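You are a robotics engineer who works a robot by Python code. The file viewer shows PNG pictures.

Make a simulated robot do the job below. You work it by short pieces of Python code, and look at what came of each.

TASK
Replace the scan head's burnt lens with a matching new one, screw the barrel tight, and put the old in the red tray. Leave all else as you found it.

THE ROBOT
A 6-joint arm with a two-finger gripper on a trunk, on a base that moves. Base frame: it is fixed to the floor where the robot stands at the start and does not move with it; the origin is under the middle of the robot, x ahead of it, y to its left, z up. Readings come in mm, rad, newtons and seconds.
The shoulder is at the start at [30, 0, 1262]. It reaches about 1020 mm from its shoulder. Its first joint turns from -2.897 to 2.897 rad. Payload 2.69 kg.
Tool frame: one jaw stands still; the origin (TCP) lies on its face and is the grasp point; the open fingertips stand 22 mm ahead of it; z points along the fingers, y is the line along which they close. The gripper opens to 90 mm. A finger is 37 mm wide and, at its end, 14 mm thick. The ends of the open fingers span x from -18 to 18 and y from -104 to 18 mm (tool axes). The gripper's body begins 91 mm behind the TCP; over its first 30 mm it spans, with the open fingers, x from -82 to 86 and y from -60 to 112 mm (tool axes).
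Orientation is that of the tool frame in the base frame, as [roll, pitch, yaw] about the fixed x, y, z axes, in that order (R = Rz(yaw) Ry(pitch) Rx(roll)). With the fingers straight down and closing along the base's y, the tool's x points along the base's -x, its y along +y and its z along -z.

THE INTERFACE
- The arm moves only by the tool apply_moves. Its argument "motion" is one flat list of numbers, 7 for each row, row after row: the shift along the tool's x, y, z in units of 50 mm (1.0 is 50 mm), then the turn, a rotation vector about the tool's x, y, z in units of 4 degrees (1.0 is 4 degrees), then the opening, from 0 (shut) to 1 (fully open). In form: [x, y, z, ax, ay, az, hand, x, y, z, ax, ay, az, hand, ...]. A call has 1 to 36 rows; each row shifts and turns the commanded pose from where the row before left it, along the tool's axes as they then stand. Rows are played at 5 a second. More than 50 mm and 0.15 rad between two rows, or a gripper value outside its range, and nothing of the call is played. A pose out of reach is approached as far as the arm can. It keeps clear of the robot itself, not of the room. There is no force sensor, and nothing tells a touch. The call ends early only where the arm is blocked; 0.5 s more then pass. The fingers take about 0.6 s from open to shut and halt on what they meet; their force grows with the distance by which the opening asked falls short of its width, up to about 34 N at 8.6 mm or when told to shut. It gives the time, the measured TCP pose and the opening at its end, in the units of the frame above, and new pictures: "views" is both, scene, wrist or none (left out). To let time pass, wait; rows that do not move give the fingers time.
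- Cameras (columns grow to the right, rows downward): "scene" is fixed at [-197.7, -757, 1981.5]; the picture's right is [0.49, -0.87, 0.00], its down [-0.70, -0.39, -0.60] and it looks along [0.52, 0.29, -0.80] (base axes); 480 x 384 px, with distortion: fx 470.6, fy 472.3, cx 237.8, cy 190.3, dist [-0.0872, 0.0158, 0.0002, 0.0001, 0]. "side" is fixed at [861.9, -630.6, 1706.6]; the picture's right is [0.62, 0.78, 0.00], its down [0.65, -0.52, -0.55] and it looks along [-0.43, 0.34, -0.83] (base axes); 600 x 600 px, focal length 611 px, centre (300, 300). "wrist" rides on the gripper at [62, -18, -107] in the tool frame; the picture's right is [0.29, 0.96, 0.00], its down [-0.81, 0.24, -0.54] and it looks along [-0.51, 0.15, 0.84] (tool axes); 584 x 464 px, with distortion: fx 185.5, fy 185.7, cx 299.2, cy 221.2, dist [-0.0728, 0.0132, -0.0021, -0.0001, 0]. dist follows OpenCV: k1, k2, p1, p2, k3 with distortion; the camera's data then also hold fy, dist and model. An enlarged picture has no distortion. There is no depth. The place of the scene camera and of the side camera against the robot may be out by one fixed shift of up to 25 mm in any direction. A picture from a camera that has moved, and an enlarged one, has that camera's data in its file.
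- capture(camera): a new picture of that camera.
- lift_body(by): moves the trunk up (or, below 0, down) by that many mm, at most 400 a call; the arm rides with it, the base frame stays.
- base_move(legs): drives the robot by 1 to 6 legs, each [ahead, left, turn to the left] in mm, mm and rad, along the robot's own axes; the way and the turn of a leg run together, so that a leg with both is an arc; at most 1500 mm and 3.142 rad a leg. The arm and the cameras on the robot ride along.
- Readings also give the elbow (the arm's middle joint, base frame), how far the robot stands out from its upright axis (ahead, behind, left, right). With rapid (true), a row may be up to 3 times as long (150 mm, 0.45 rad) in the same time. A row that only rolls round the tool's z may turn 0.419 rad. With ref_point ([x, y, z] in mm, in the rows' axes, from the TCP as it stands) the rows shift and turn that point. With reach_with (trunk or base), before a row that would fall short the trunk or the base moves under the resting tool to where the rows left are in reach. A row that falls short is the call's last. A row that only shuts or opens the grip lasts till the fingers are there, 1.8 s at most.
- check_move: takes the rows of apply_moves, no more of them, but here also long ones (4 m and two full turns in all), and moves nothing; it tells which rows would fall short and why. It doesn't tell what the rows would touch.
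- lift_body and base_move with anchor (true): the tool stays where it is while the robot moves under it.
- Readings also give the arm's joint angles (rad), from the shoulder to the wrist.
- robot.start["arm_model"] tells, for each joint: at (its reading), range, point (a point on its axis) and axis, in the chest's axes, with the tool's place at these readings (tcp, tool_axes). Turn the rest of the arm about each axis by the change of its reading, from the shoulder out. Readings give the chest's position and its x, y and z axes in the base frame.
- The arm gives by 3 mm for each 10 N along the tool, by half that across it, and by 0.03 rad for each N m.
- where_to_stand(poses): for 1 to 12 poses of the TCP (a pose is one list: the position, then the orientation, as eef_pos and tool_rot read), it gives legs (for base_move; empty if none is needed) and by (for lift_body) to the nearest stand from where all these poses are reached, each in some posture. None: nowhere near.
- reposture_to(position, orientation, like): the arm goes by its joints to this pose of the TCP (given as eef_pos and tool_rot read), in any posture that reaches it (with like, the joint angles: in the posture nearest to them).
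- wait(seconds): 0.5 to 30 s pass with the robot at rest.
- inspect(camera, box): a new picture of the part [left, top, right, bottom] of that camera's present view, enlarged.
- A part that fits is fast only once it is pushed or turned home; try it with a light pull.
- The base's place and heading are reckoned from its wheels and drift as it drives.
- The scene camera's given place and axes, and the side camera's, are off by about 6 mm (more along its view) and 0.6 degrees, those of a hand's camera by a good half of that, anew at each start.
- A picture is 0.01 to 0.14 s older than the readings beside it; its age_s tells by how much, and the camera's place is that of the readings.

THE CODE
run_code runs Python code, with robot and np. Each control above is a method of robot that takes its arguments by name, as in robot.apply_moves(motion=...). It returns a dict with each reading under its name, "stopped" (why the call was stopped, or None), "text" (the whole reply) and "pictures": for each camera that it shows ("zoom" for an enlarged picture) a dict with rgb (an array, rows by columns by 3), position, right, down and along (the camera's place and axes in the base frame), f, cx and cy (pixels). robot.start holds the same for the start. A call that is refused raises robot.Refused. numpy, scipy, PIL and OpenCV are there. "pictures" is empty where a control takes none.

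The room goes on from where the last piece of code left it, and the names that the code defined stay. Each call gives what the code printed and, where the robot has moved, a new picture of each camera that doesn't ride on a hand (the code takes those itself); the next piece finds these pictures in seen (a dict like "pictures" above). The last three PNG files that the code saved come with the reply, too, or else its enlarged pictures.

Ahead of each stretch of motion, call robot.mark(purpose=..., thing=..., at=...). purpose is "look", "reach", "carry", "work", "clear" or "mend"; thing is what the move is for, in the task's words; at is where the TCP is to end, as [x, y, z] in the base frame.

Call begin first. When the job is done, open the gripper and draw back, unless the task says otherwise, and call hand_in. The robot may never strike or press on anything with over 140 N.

Request:
begin()

```text
The code runs in /workdir/runs/start0.
clock: 0.0
eef_pos: [40.7, -460.3, 1089.0]
tool_rot: [3.141, 0.0, -3.141]
finger_gap: 89.9
joint angles: [1.548, 0.443, 0.0, 2.087, 0.0, 0.609, -1.548]
elbow: [34.0, -212.5, 1613.8]
trunk travel left (down, up): [-331.0, 209.0]
robot x, y, heading: [-0.7, -1.5, -0.003]
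stands out: [270.0, 270.0, 270.0, 567.0]
chest position: [0.8, -2.8, 1262.0]
chest axes: [[1.0, 0.0, -0.0005], [0.0, 1.0, 0.0024], [0.0005, -0.0024, 1.0]]
at 0 s; pictures: scene, side
```

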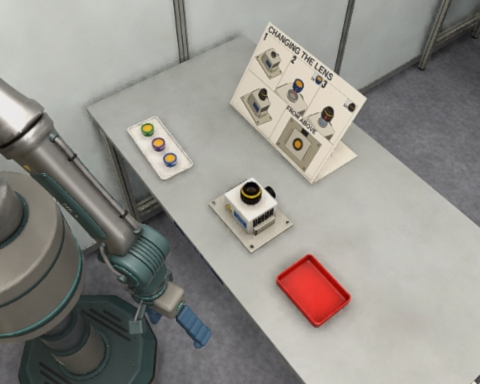

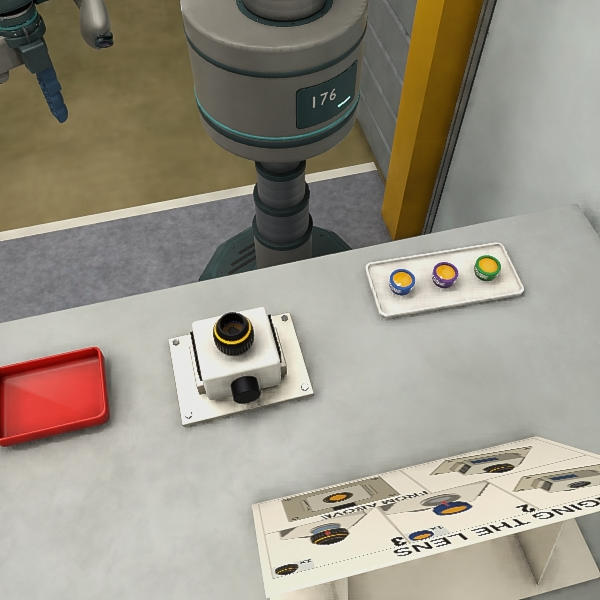

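```python
from PIL import Image
print(robot.start.keys())
print(robot.start['arm_model'])
for k,v in robot.start['pictures'].items():
    print(k,{a:b for a,b in v.items() if a!='rgb'})
r=robot.inspect(camera='scene',box=[220,15,375,190]); Image.fromarray(r['pictures']['zoom']['rgb']).save('a.png'); print(r['text'])
r=robot.inspect(camera='scene',box=[205,165,300,255]); Image.fromarray(r['pictures']['zoom']['rgb']).save('b.png')
r=robot.inspect(camera='scene',box=[120,110,200,185]); Image.fromarray(r['pictures']['zoom']['rgb']).save('c.png')
```

```text
dict_keys(['stopped', 'text', 'clock', 'eef_pos', 'tool_rot', 'finger_gap', 'joint angles', 'elbow', 'trunk travel left (down, up)', 'robot x, y, heading', 'stands out', 'chest position', 'chest axes', 'pictures', 'arm_model'])
{'at': [1.54811, 0.44384, 0.0, 2.08759, -0.00017, 0.60877, -1.54811], 'range': [[-2.86234, 2.86234], [-1.46608, 2.05949], [0.0, 0.0], [0.03491, 2.56563], [-2.86234, 2.86234], [-2.00713, 2.00713], [-3.00197, 3.00197]], 'point': [[29.5, 2.6, -172.4], [29.4, 3.0, 0.7], [30.6, -49.0, 110.7], [34.0, -206.0, 350.5], [36.4, -307.2, 275.2], [39.8, -453.5, 66.9], [39.8, -453.8, -3.1]], 'axis': [[0.0005, -0.0024, -1.0], [0.9997, 0.0227, 0.0004], [0.0, 0.0, 0.0], [0.9997, 0.0227, 0.0004], [0.0134, -0.5747, -0.8182], [0.9997, 0.0229, 0.0003], [0.0004, -0.0037, -1.0]], 'slides': [False, False, False, False, False, False, False], 'tcp': [39.9, -454.4, -171.1], 'tool_axes': [[-1.0, -0.0001, -0.0004], [-0.0001, 1.0, -0.0037], [0.0004, -0.0037, -1.0]]}
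scene {'position': array([-197.7, -757. , 1981.5]), 'right': array([ 0.4905, -0.8715,  0.    ]), 'down': array([-0.7001, -0.394 , -0.5955]), 'along': array([ 0.519 ,  0.2921, -0.8033]), 'f': 470.6, 'cx': 237.8, 'cy': 190.3, 'fy': 472.3, 'dist': array([-0.0872,  0.0158,  0.0002,  0.0001,  0.    ]), 'model': 'radial', 'age_s': 0.11}
wrist {'position': array([ -20. , -478.3, 1195. ]), 'right': array([-2.908e-01,  9.568e-01,  2.000e-04]), 'down': array([0.8078, 0.2454, 0.5359]), 'along': array([ 0.5127,  0.1559, -0.8443]), 'f': 185.5, 'cx': 299.2, 'cy': 221.2, 'fy': 185.7, 'dist': array([-0.0728,  0.0132, -0.0021, -0.0001,  0.    ]), 'model': 'radial', 'age_s': 0.118}
side {'position': array([ 861.9, -630.6, 1706.6]), 'right': array([0.6226, 0.7826, 0.    ]), 'down': array([ 0.653 , -0.5195, -0.5512]), 'along': array([-0.4313,  0.3431, -0.8344]), 'f': 610.7, 'cx': 300.0, 'cy': 300.0, 'age_s': 0.127}
2.16 times; it has an f, cx and cy of its own
at 0 s; pictures: a.png, b.png, c.png
```

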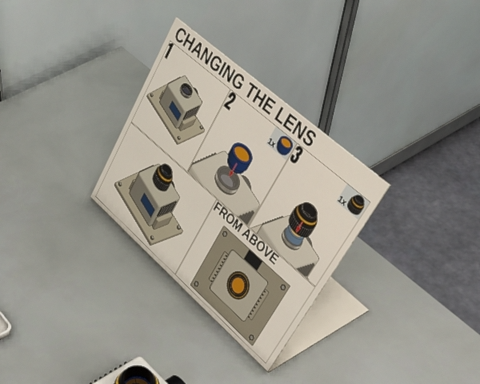

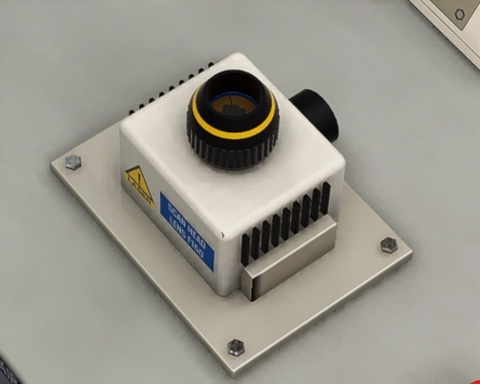

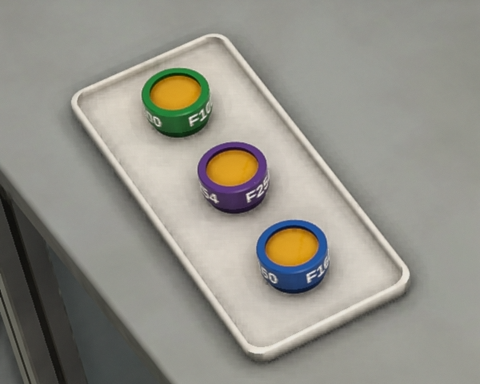

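```python
def zoom(cam,box,name=None,scale=1):
    r=robot.inspect(camera=cam,box=box); p=r['pictures']['zoom']
    if name:
        im=Image.fromarray(p['rgb'])
        if scale!=1: im=im.resize((int(im.width*scale),int(im.height*scale)),Image.LANCZOS)
        im.save(name)
    return p
z1=zoom('scene',[270,55,350,125],'a.png',2)
z2=zoom('scene',[295,85,365,150],'b.png',2)
z3=zoom('scene',[228,35,300,130],'c.png',2)
```

```text
at 0 s; pictures: a.png, b.png, c.png
```

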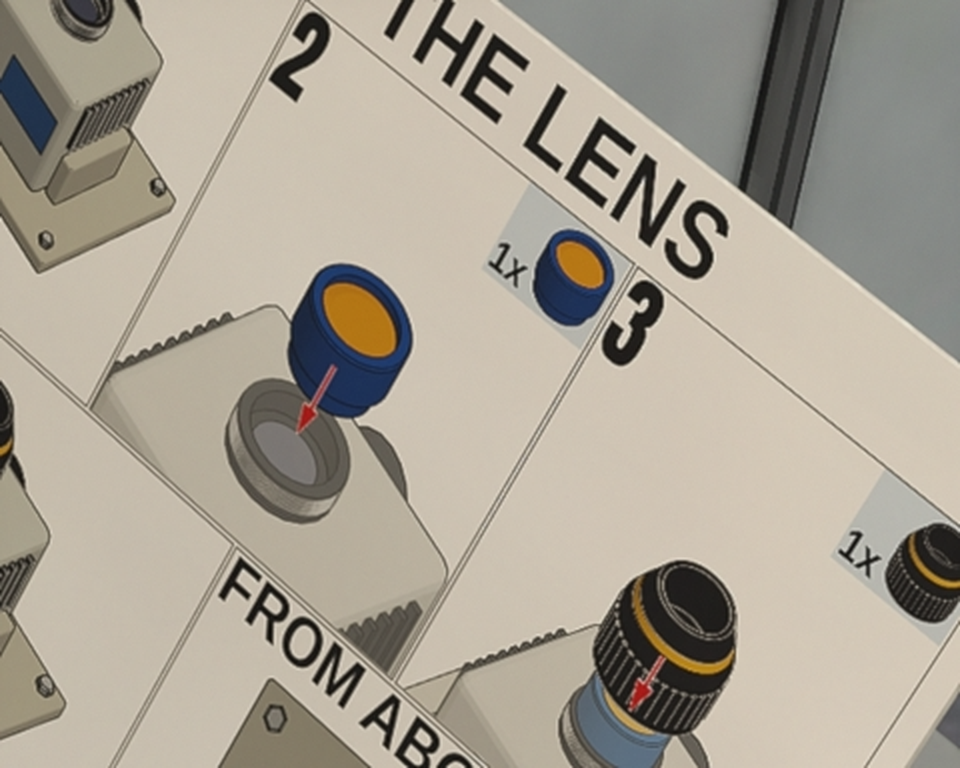

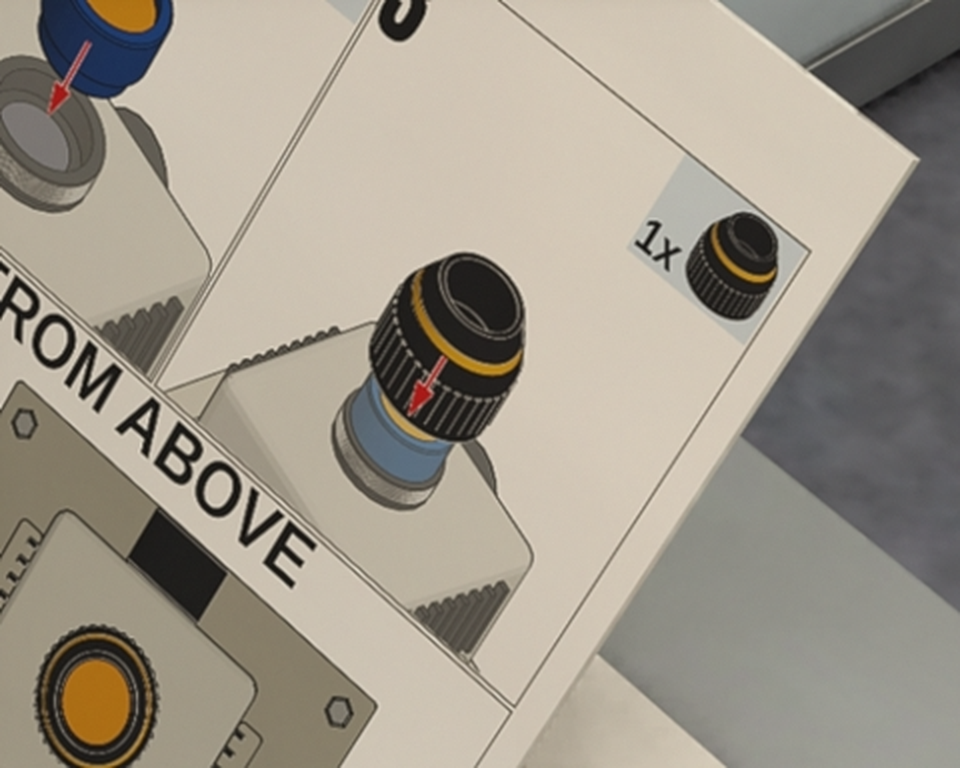

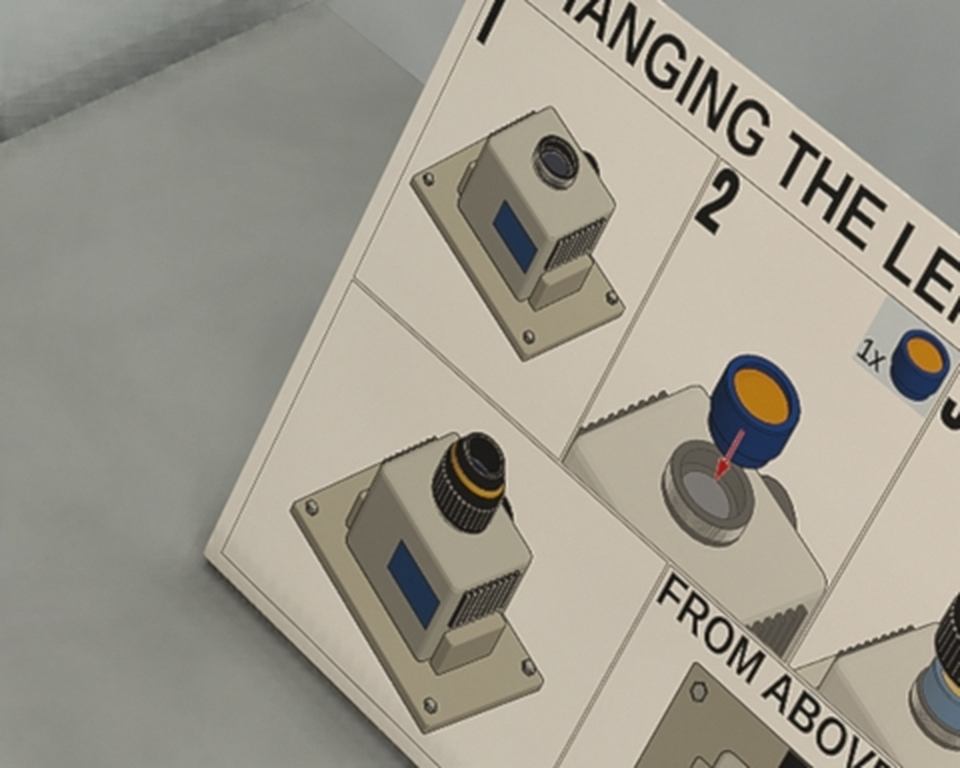

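```python
s1=zoom('side',[185,290,295,410],'a.png',1.5)
s2=zoom('side',[375,235,515,320],'b.png',1.5)
s3=zoom('scene',[222,172,286,240],'c.png',2)
```

```text
at 0 s; pictures: a.png, b.png, c.png
```

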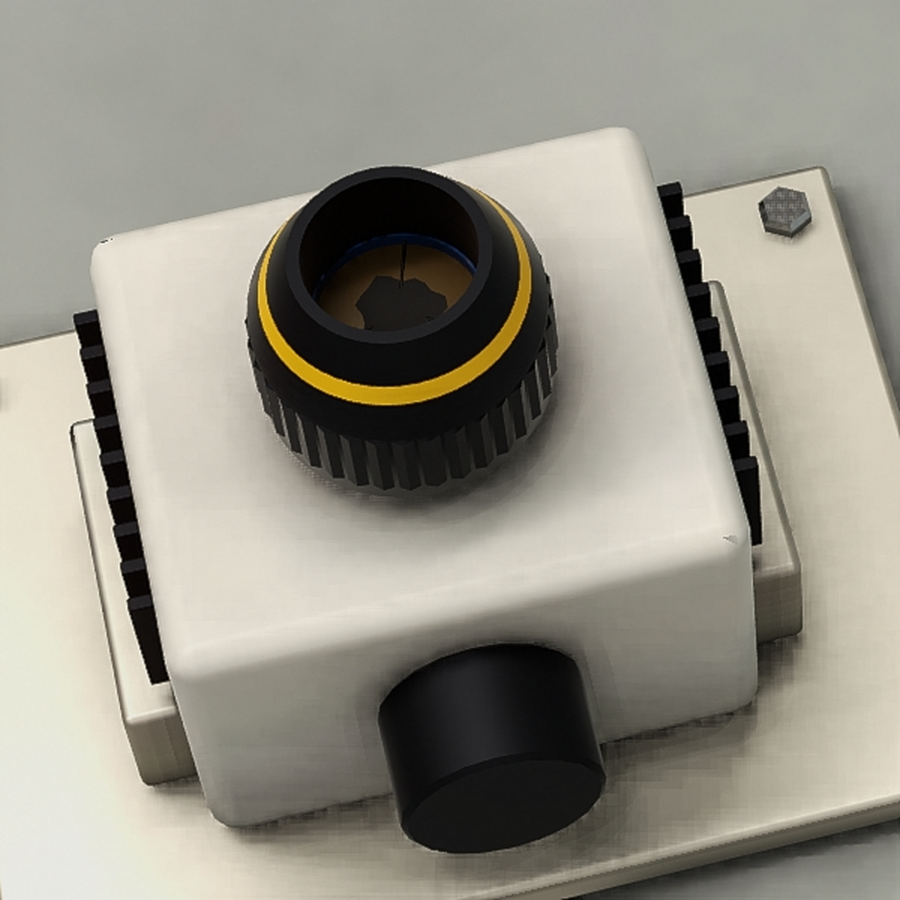

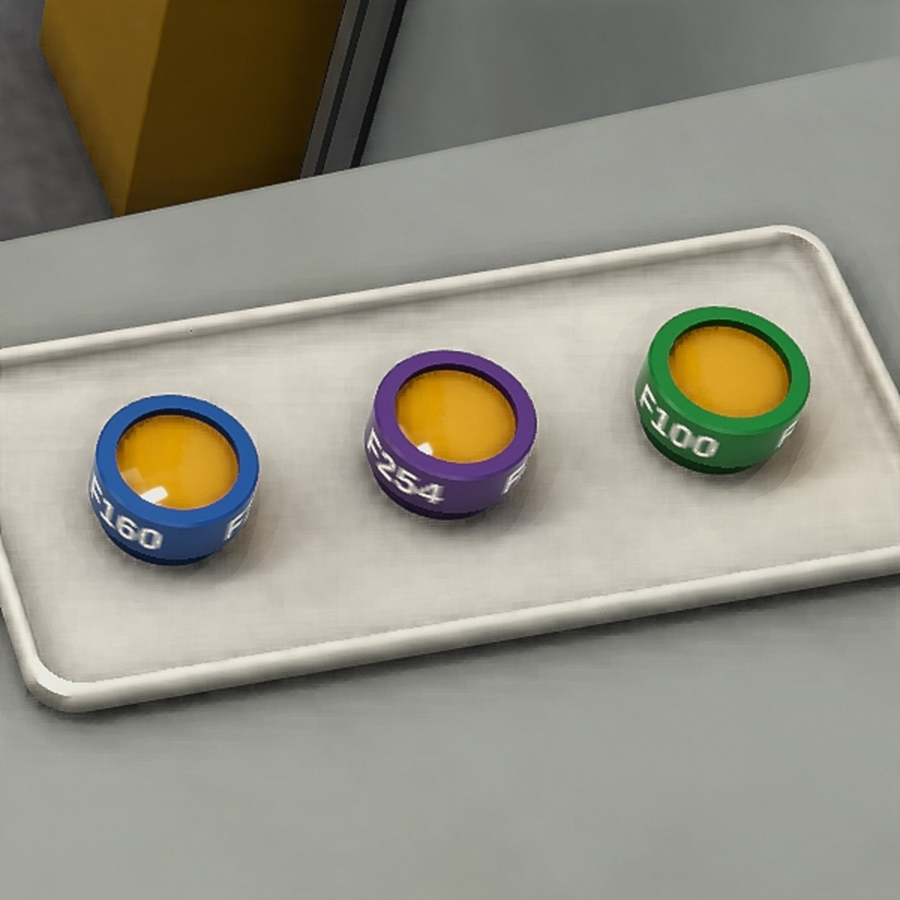

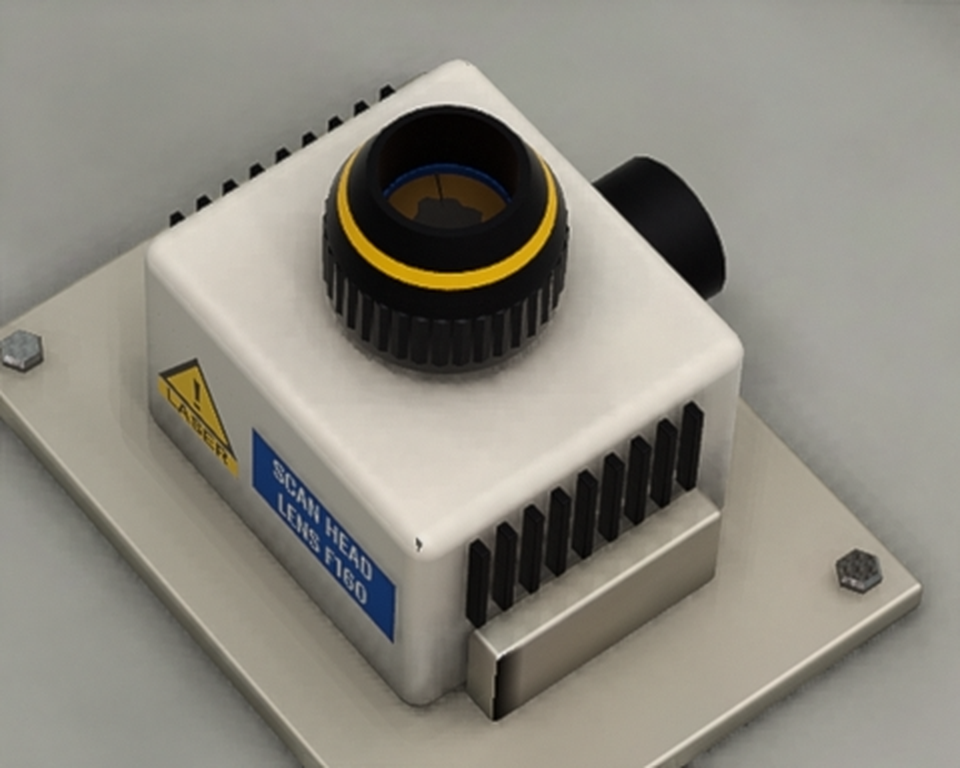

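```python
import cv2
from scipy.spatial.transform import Rotation as Rot
from scipy.optimize import least_squares
def ray(p,u,v):
    f=p['f']; fy=p.get('fy',f)
    if 'dist' in p and p['dist'] is not None:
        K=np.array([[f,0,p['cx']],[0,fy,p['cy']],[0,0,1.]])
        x,y=cv2.undistortPointsIter(np.array([[[u,v]]],float),K,np.array(p['dist'],float),None,None,(3,100,1e-9))[0,0]
    else: x,y=(u-p['cx'])/f,(v-p['cy'])/fy
    d=x*np.array(p['right'])+y*np.array(p['down'])+np.array(p['along'])
    return np.array(p['position'],float),d/np.linalg.norm(d)
def proj(p,P):
    P=np.atleast_2d(P)-np.array(p['position'])
    z=P@p['along']; x=P@p['right']/z; y=P@p['down']/z
    if 'dist' in p and p['dist'] is not None:
        k1,k2,p1,p2,k3=p['dist']; r2=x*x+y*y; s=1+k1*r2+k2*r2*r2+k3*r2**3
        x,y=x*s+2*p1*x*y+p2*(r2+2*x*x), y*s+p1*(r2+2*y*y)+2*p2*x*y
    return np.stack([p['cx']+p['f']*x,p['cy']+p.get('fy',p['f'])*y],1)
def tri(*rs):
    A=np.zeros((3,3));b=np.zeros(3)
    for o,d in rs:
        M=np.eye(3)-np.outer(d,d);A+=M;b+=M@o
    P=np.linalg.solve(A,b)
    return P.round(1),[round(float(np.linalg.norm((np.eye(3)-np.outer(d,d))@(P-o))),1) for o,d in rs]
def onz(r,z):
    o,d=r; return (o+d*(z-o[2])/d[2]).round(1)
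print({a:b for a,b in s1.items() if a!='rgb'}, s1['rgb'].shape)
print({a:b for a,b in s3.items() if a!='rgb'}, s3['rgb'].shape)
print('barrel top',tri(ray(s1,389/1.5,254/1.5),ray(s3,448/2,170/2)))
print('bolt',tri(ray(s1,784/1.5,207/1.5),ray(s3,21/2,347/2)))
c1=zoom('scene',[120,110,200,185])
print('blue',tri(ray(s2,177/1.5,459/1.5),ray(c1,292,245)))
print('purple',tri(ray(s2,456/1.5,414/1.5),ray(c1,232,166)))
print('green',tri(ray(s2,729/1.5,368/1.5),ray(c1,175,91)))
g1=zoom('scene',[140,270,230,360],'a.png',2)
g2=zoom('side',[0,20,120,140],'b.png',1.5)
w=robot.capture(camera='wrist')['pictures']['wrist']; Image.fromarray(w['rgb']).resize((1168,928),Image.LANCZOS).save('c.png')
```

```text
{'position': array([ 861.9, -630.6, 1706.6]), 'right': array([0.6226, 0.7826, 0.    ]), 'down': array([ 0.653 , -0.5195, -0.5512]), 'along': array([-0.4313,  0.3431, -0.8344]), 'f': 3053.7, 'cx': 600.0, 'cy': 50.0, 'age_s': 0.127} (600, 600, 3)
{'position': array([-197.7, -757. , 1981.5]), 'right': array([ 0.4905, -0.8715,  0.    ]), 'down': array([-0.7001, -0.394 , -0.5955]), 'along': array([ 0.519 ,  0.2921, -0.8033]), 'f': 2662.3, 'cx': 148.2, 'cy': 103.3, 'age_s': 0.11} (384, 480, 3)
barrel top (array([ 465.5, -429.2,  994.7]), [5.3, 5.3])
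bolt (array([ 442.4, -322.8,  876.3]), [6.3, 6.3])
blue (array([ 510.5, -128.4,  890.2]), [7.9, 7.9])
purple (array([544.8, -61. , 889.8]), [8.5, 8.5])
green (array([578.6,   6. , 889.9]), [9.0, 9.0])
at 0 s; pictures: a.png, b.png, c.png
```

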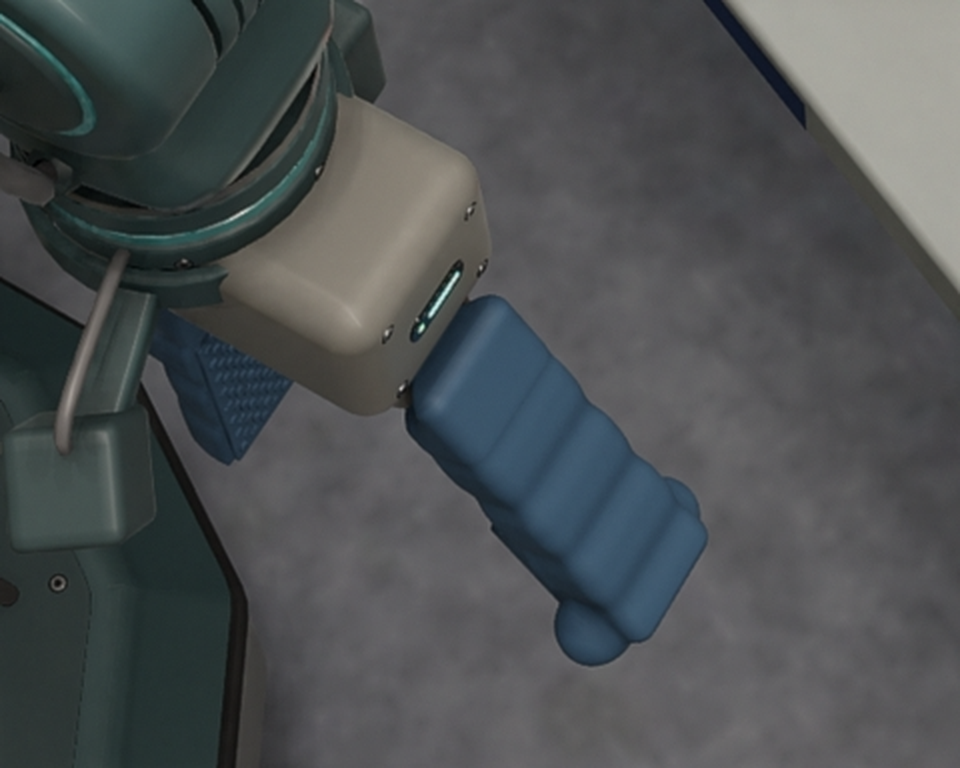

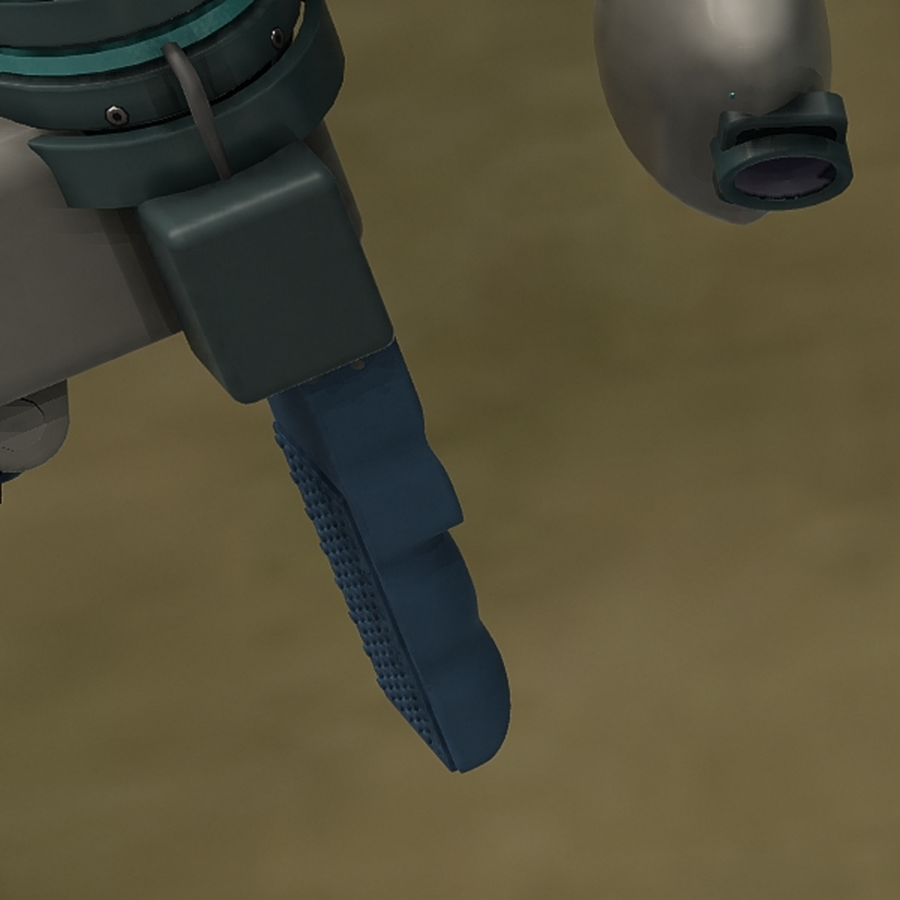

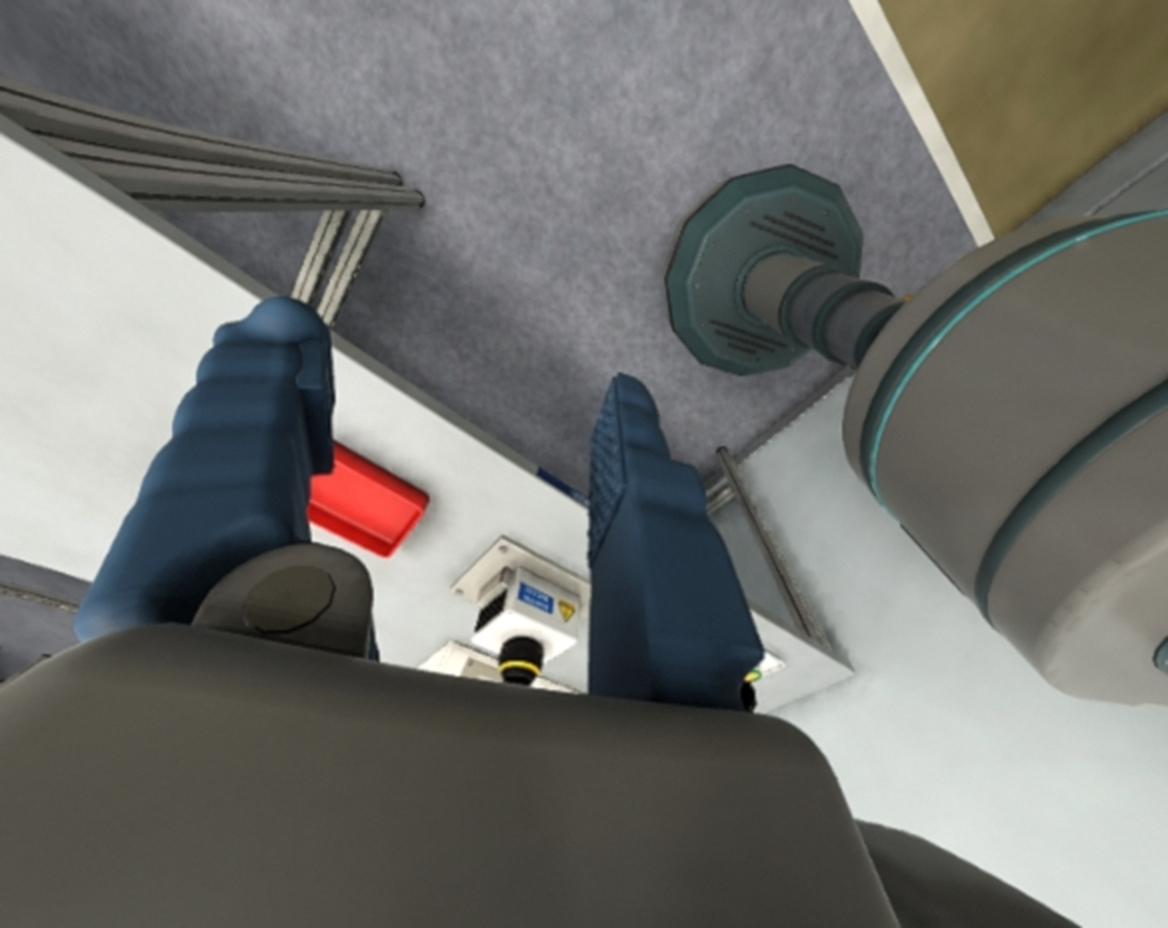

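```python
w1=zoom('wrist',[80,135,200,255],'a.png',2)
w2=zoom('wrist',[215,255,315,355],'b.png',2)
w3=zoom('wrist',[265,175,385,295],'c.png',2)
print(w1['rgb'].shape)
for p in (w1,w2,w3): print({a:b for a,b in p.items() if a!='rgb'})
```

```text
(462, 584, 3)
{'position': array([ -20. , -478.3, 1195. ]), 'right': array([-2.908e-01,  9.568e-01,  2.000e-04]), 'down': array([0.8078, 0.2454, 0.5359]), 'along': array([ 0.5127,  0.1559, -0.8443]), 'f': 652.3, 'cx': 893.1, 'cy': 329.4, 'age_s': 0.118}
{'position': array([ -20. , -478.3, 1195. ]), 'right': array([-2.908e-01,  9.568e-01,  2.000e-04]), 'down': array([0.8078, 0.2454, 0.5359]), 'along': array([ 0.5127,  0.1559, -0.8443]), 'f': 795.8, 'cx': 447.4, 'cy': -145.4, 'age_s': 0.118}
{'position': array([ -20. , -478.3, 1195. ]), 'right': array([-2.908e-01,  9.568e-01,  2.000e-04]), 'down': array([0.8078, 0.2454, 0.5359]), 'along': array([ 0.5127,  0.1559, -0.8443]), 'f': 697.3, 'cx': 191.2, 'cy': 176.2, 'age_s': 0.118}
at 0 s; pictures: a.png, b.png, c.png
```

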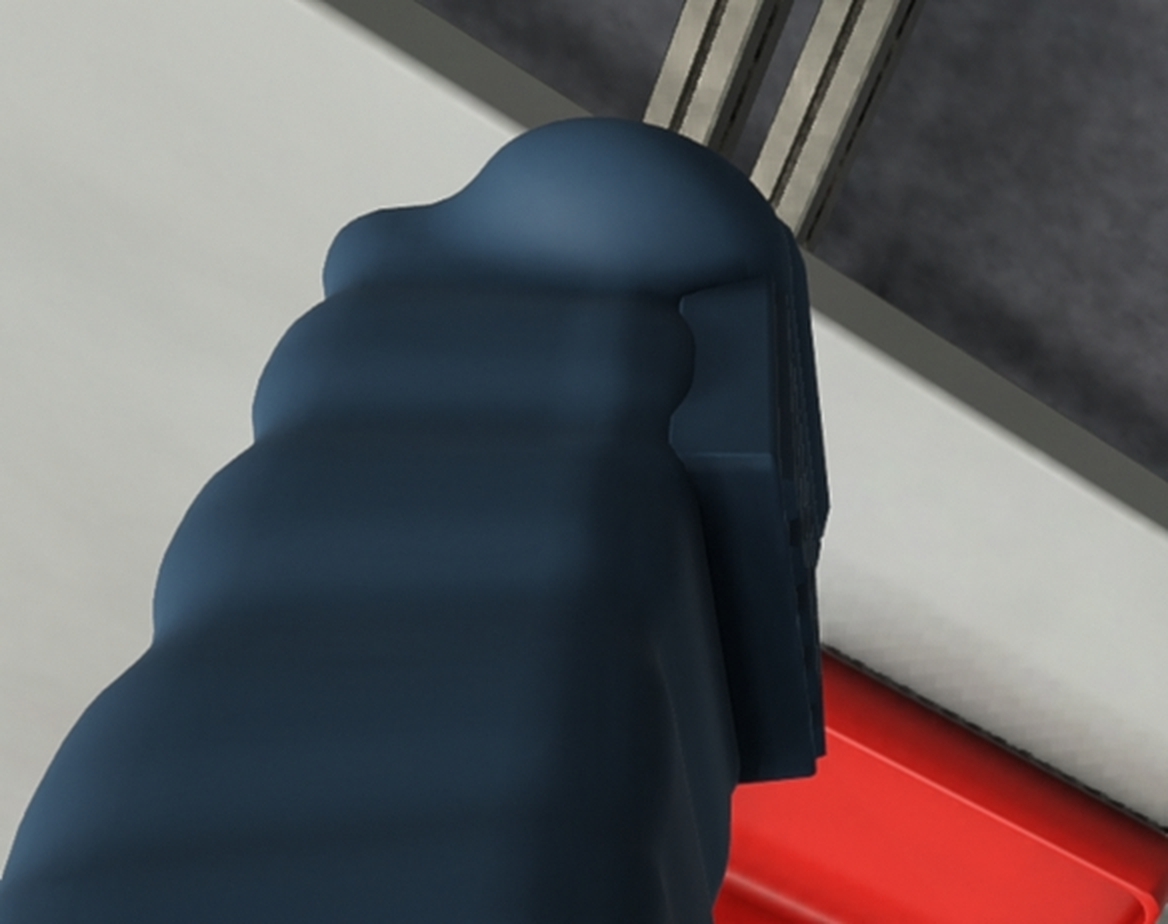

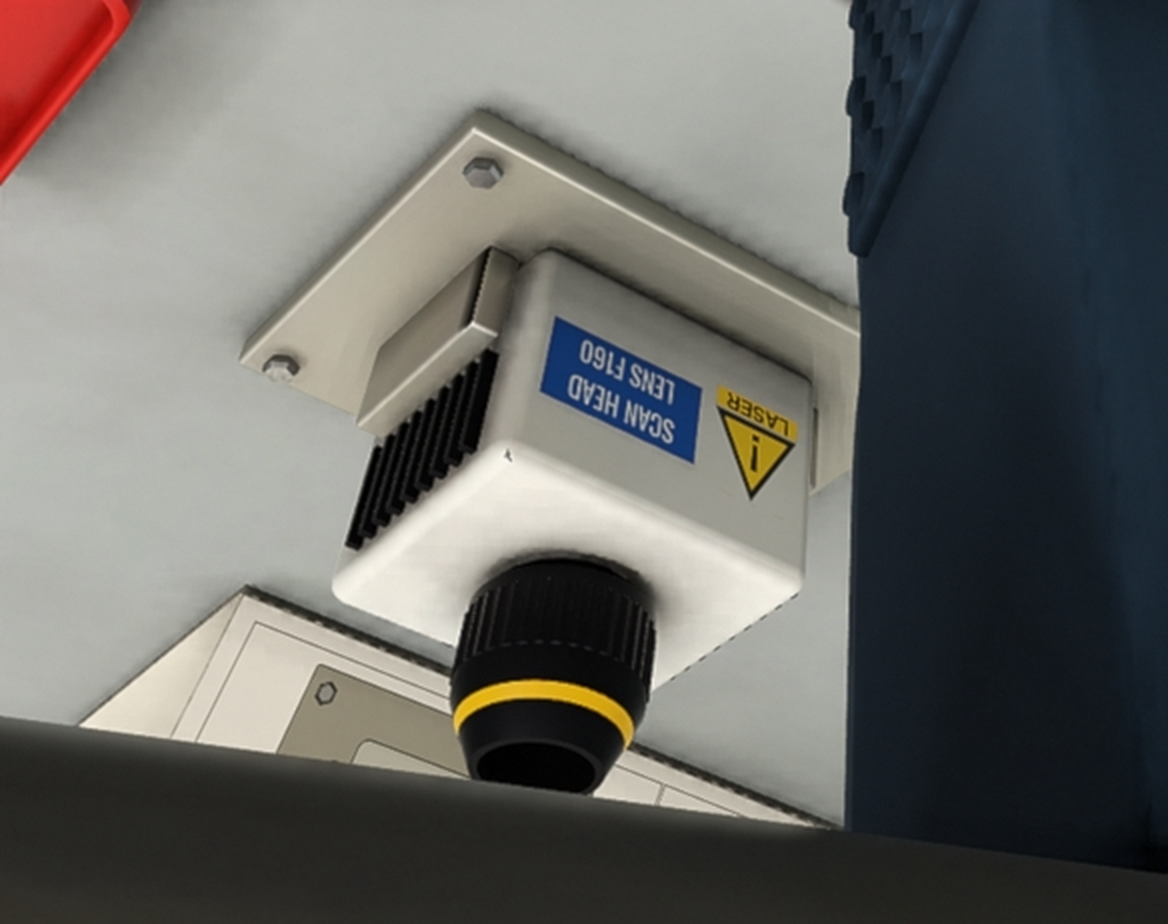

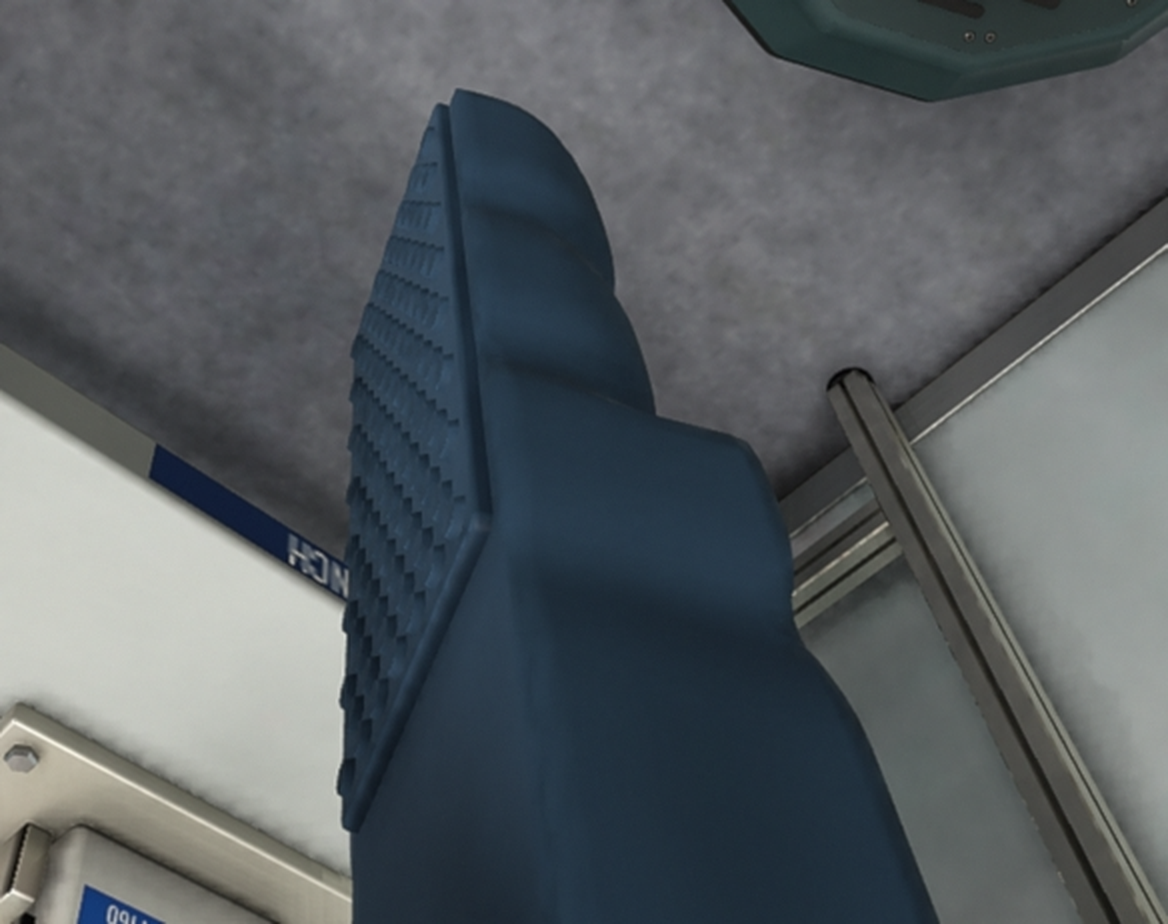

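```python
sA=zoom('side',[160,285,320,440],'a.png',2)
cA=zoom('scene',[205,165,300,255],'b.png',2)
sB=zoom('side',[0,335,130,455],'c.png',1.5)
for p in (sA,cA,sB): print(p['f'],p['cx'],p['cy'],p['rgb'].shape)
```

```text
2290.3 525.0 65.6 (600, 600, 3)
2009.2 176.8 107.7 (384, 480, 3)
2818.8 1384.6 -138.5 (600, 600, 3)
at 0 s; pictures: a.png, b.png, c.png
```

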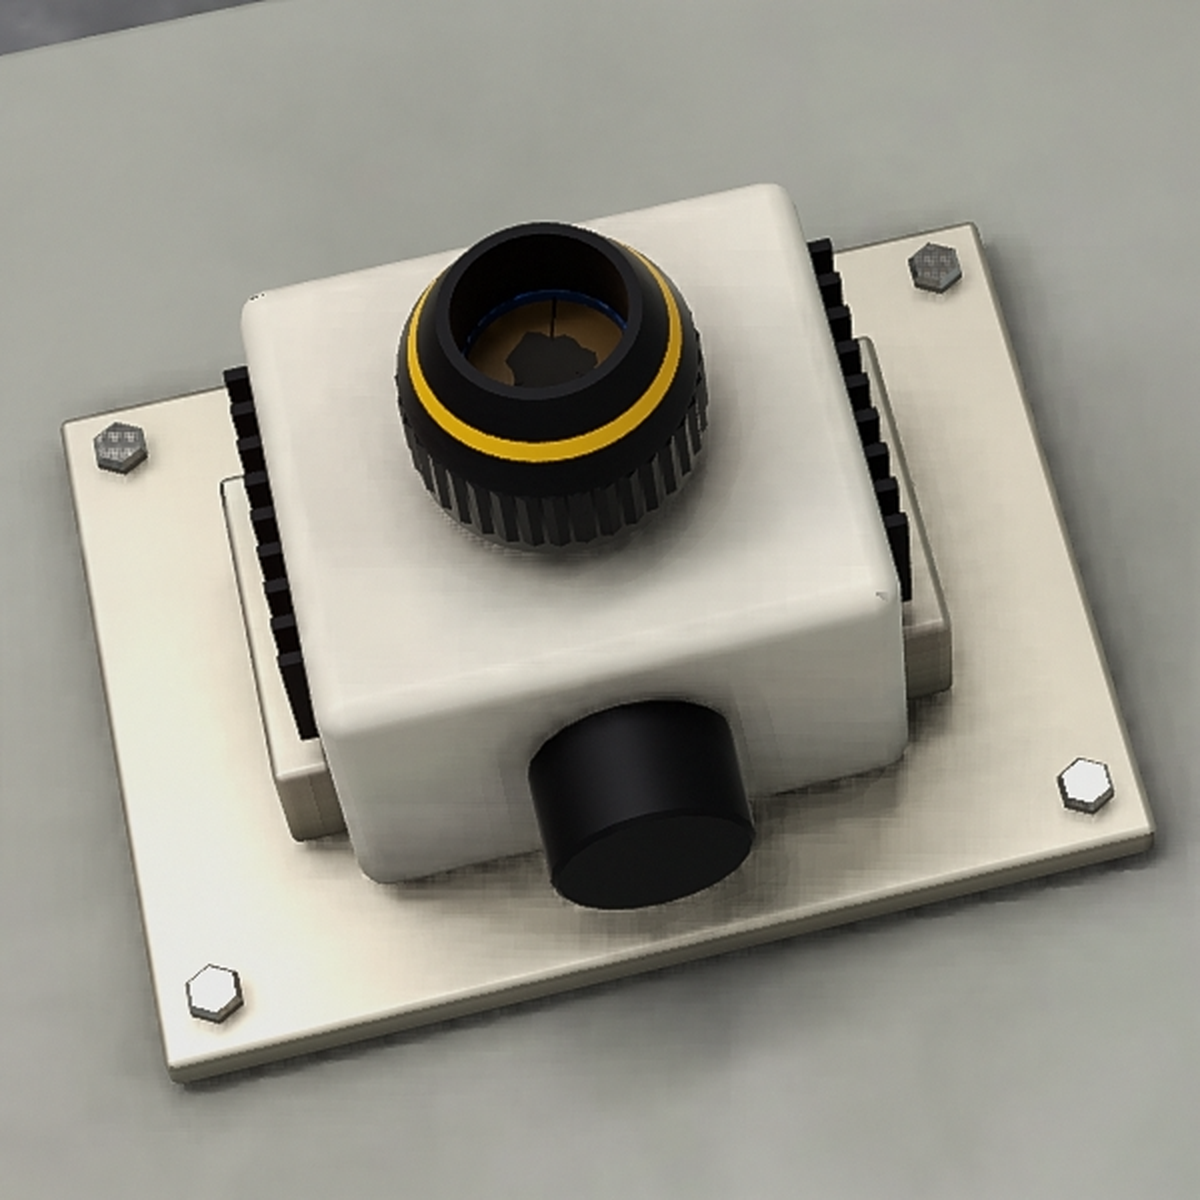

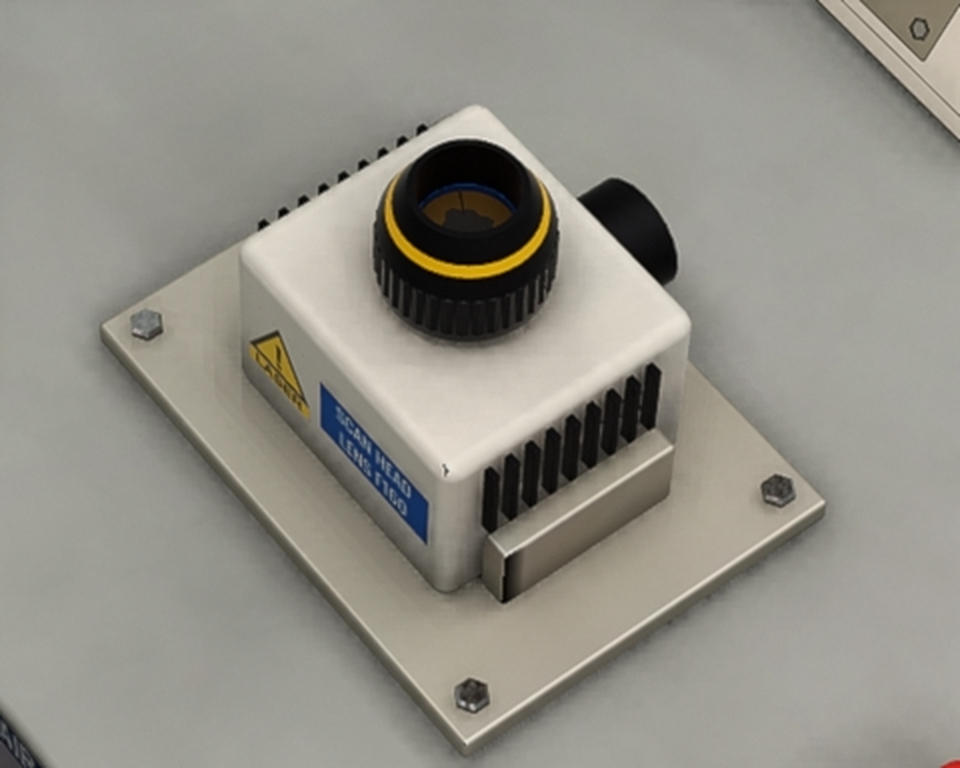

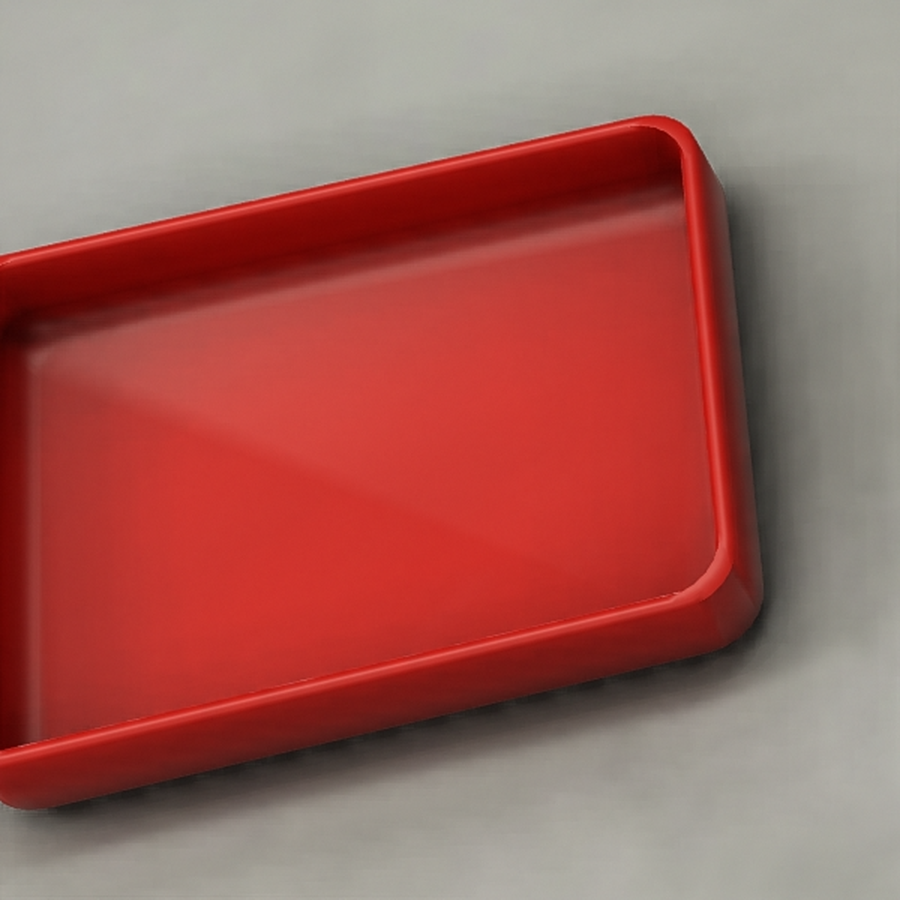

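```python
def toolR(r): return Rot.from_euler('xyz',r['tool_rot']).as_matrix()
R0=toolR(robot.start); P0=np.array(robot.start['eef_pos'])
for nm,p,s in (('g2',g2,1.5),('w3',w3,2),('g1',g1,2)):
    print(nm,(proj(p,[P0+R0@np.array(q) for q in ([18,0,22],[-18,0,22],[0,0,0],[18,0,-22],[-18,0,-22])])*s).round(0).tolist())
obs=[]  # cam,pic,u,v,name,sigma(px of pic)
def add(cam,p,s,d,sig=1.5):
    for n,(u,v) in d.items(): obs.append((cam,p,(u+.5)/s-.5,(v+.5)/s-.5,n,sig))
add('side',sA,2,{'B1':(935,265),'B2':(120,445),'B3':(213,989),'B4':(1085,781),'top':(538,311),'mk':(257,297),'clampF':(279,778),'clampN':(222,484),'pN':(63,424),'pF':(169,1066),'pL':(973,224)})
add('scene',cA,2,{'B1':(146,321),'B2':(471,691),'B3':(778,486),'top':(466,189),'mk':(445,468),'clampF':(671,446),'clampN':(506,558),'pN':(466,743),'pF':(825,502),'pL':(100,329)},1.0)
add('wrist',w2,2,{'B2':(483,177),'B3':(281,373),'mk':(508,455),'clampF':(359,428),'clampN':(492,334),'pN':(478,124),'pF':(241,361)},1.0)
add('side',s2,1.5,{'blue':(177,459),'purple':(456,413),'green':(729,367)})
add('scene',c1,1,{'blue':(292,245),'purple':(232,166),'green':(175,91)})
def corr(p,x):
    # x: 3 shift (camera axes), 3 rotvec (camera axes)
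    M=np.stack([p['right'],p['down'],p['along']],1)
    U,_,Vt=np.linalg.svd(M);M=U@Vt
    M2=M@Rot.from_rotvec(x[3:6]).as_matrix()
    q=dict(p);q['position']=np.array(p['position'])+M@x[:3];q['right'],q['down'],q['along']=M2[:,0],M2[:,1],M2[:,2]
    return q
CAL={'scene':np.zeros(6),'side':np.zeros(6),'wrist':np.zeros(6),'shift':np.zeros(3)}
def cp(cam,p,C=None):
    C=C or CAL
    q=corr(p,C[cam])
    if cam!='wrist': q['position']=q['position']+C['shift']
    return q
known={}
def bundle(extra=None,verbose=True):
    global CAL,PTS
    names=sorted({o[4] for o in obs if o[4] not in known})
    X0=[]
    for n in names:
        rs=[ray(cp(o[0],o[1]),o[2],o[3]) for o in obs if o[4]==n]
        X0.append(tri(*rs)[0] if len(rs)>1 else onz(rs[0],876))
    x0=np.concatenate([CAL['scene'],CAL['side'],CAL['wrist'],CAL['shift'],np.ravel(X0)])
    def un(x):
        C={'scene':x[:6],'side':x[6:12],'wrist':x[12:18],'shift':x[18:21]}
        P={n:x[21+3*i:24+3*i] for i,n in enumerate(names)};P.update(known);return C,P
    def res(x):
        C,P=un(x);r=[];cache={}
        for cam,p,u,v,n,s in obs:
            if id(p) not in cache: cache[id(p)]=cp(cam,p,C)
            r+=list((proj(cache[id(p)],P[n])[0]-[u,v])/s)
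        for c,k in (('scene',1),('side',1),('wrist',.6)):
            r+=list(C[c][:3]/(np.array([4,4,7])*k))+list(C[c][3:]/(0.007*k))
        r+=list(C['shift']/12)
        zs=[P[b][2] for b in ('B1','B2','B3','B4')]
        r+=list((np.array(zs)-np.mean(zs))/0.2)
        zs=[P[b][2] for b in ('blue','purple','green')]
        r+=list((np.array(zs)-np.mean(zs))/0.2)
        if extra: r+=list(extra(C,P))
        return np.array(r)
    s=least_squares(res,x0,x_scale='jac',loss='soft_l1',f_scale=2)
    CAL,PTS=un(s.x)
    if verbose:
        print('cost',s.cost)
        for k,v in CAL.items(): print(k,v.round(4))
        cov=np.linalg.inv(s.jac.T@s.jac);sd=np.sqrt(np.diag(cov))
        for i,n in enumerate(names): print(n,PTS[n].round(1),sd[21+3*i:24+3*i].round(1))
        rr=res(s.x)
        print([(o[0],o[4],rr[2*i:2*i+2].round(1).tolist()) for i,o in enumerate(obs) if np.hypot(*rr[2*i:2*i+2])>2])
bundle()
```

```text
g2 [[381.0, 737.0], [460.0, 829.0], [384.0, 697.0], [306.0, 561.0], [387.0, 654.0]]
w3 [[433.0, 41.0], [330.0, 347.0], [377.0, 314.0], [452.0, 263.0], [313.0, 633.0]]
g1 [[295.0, 483.0], [380.0, 357.0], [327.0, 385.0], [270.0, 414.0], [359.0, 284.0]]
cost 28.47346321378334
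scene [ 1.2486e+00  1.7033e+00  4.4072e+00 -5.8000e-03  2.7000e-03 -2.0000e-04]
side [ 1.2595e+00 -8.8740e-01 -3.9529e+00  4.0000e-04  2.3000e-03 -4.4000e-03]
wrist [ 0.205  -0.1184 -0.9841  0.0011 -0.0016  0.001 ]
shift [ 8.4507 -2.9472 -5.2743]
B1 [ 449.6 -326.   862.8] [6.1 3.6 6.1]
B2 [ 378.6 -488.4  862.8] [5.6 3.2 6.1]
B3 [ 494.4 -539.1  862.8] [6.2 3.3 6. ]
B4 [ 565.2 -376.9  862.8] [6.7 3.5 6.1]
blue [ 518.  -130.9  877.7] [6.7 4.7 6.4]
clampF [ 476.3 -507.8  888. ] [6.1 3.2 5.8]
clampN [ 414.1 -480.3  888.5] [5.8 3.2 5.9]
green [586.4   3.9 877.7] [7.3 5.8 6.4]
mk [ 407.4 -461.5  931.7] [5.8 3.2 5.5]
pF [ 500.1 -553.9  857.1] [6.2 3.3 6. ]
pL [ 443.1 -311.   856.1] [6.1 3.7 6.3]
pN [ 363.6 -494.1  856.9] [5.6 3.1 6.2]
purple [552.3 -63.5 877.7] [7.  5.3 6.4]
top [ 471.8 -432.8  981.6] [6.1 3.3 5.3]
[('scene', 'clampN', [-0.4, -2.5]), ('wrist', 'clampN', [-8.7, -3.8])]
at 0 s; pictures: none, as the robot has not moved
```

```python
def totool(r,R,P):
    o,d=r; return R.T@(o-P),R.T@d
for uv in [(440,103),(352,345),(456,90),(485,525),(348,828)]:
    r=totool(ray(cp('wrist',w3),uv[0]/2,uv[1]/2),R0,P0)
    print(uv,'z22',onz(r,22),'y0',(r[0]+r[1]*(-r[0][1]/r[1][1])).round(1), 'x13',(r[0]+r[1]*((13-r[0][0])/r[1][0])).round(1))
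for uv in [(455,771),(377,682),(345,497),(274,424)]:
    r=totool(ray(cp('side',g2),uv[0]/1.5,uv[1]/1.5),R0,P0)
    print(uv,'z22',onz(r,22),'y0',(r[0]+r[1]*(-r[0][1]/r[1][1])).round(1))
for uv in [(232,462),(195,335)]:
    r=totool(ray(cp('scene',g1),uv[0]/2,uv[1]/2),R0,P0)
    print(uv,'z22',onz(r,22),'y0',(r[0]+r[1]*(-r[0][1]/r[1][1])).round(1))
from PIL import ImageDraw
def circ(c,r,z,n=90):
    a=np.linspace(0,2*np.pi,n);return np.stack([c[0]+r*np.cos(a),c[1]+r*np.sin(a),np.full(n,z)],1)
def overlay(cam,p,curves,name,s=2,gamma=1.0,dots=True):
    rgb=(255*(p['rgb']/255.)**gamma).astype(np.uint8)
    im=Image.fromarray(rgb);im=im.resize((int(im.width*s),int(im.height*s)),Image.LANCZOS);d=ImageDraw.Draw(im)
    q=cp(cam,p);cols=['red','lime','cyan','magenta','yellow','orange','white']
    for i,c in enumerate(curves):
        uv=(proj(q,c)+.5)*s-.5
        for u,v in uv: d.ellipse([u-1,v-1,u+1,v+1],fill=cols[i%7])
    im.save(name)
T=PTS['top']
cv=[circ(T,18.5,T[2]),circ(T,26,T[2]-13),circ(T,29,T[2]-25),circ(T,29,T[2]-45)]
overlay('side',s1,cv,'a.png',1.5,.6);overlay('scene',s3,cv,'b.png',2,.6);overlay('wrist',w2,cv,'c.png',2,.6)
```

```text
(440, 103) z22 [12.7  2.5 22. ] y0 [18.7  0.   6. ] x13 [13.   2.4 21.1]
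(352, 345) z22 [-16.8   2.   22. ] y0 [-8.8  0.   8.8] x13 [ 13.   -5.6 -27.1]
(456, 90) z22 [14.4  3.6 22. ] y0 [22.3  0.   0.4] x13 [13.   4.3 25.8]
(485, 525) z22 [-36.4  24.1  22. ] y0 [ 19.7   0.  -51.9] x13 [ 13.    2.9 -43.1]
(348, 828) z22 [-93.2  23.5  22. ] y0 [ -5.4   0.  -51.2] x13 [ 13.   -4.9 -66.5]
(455, 771) z22 [-16.3   3.9  22. ] y0 [-34.1   0.    8. ]
(377, 682) z22 [19.1  3.5 22. ] y0 [ 2.1 -0.   9.2]
(345, 497) z22 [79.1 24.9 22. ] y0 [-35.4   0.  -58.3]
(274, 424) z22 [111.8  23.7  22. ] y0 [ -1.7   0.  -54.8]
(232, 462) z22 [17.   3.9 22. ] y0 [19.7  0.  10.4]
(195, 335) z22 [-4.4 29.8 22. ] y0 [ 16.7   0.  -59.9]
at 0 s; pictures: a.png, b.png, c.png
```

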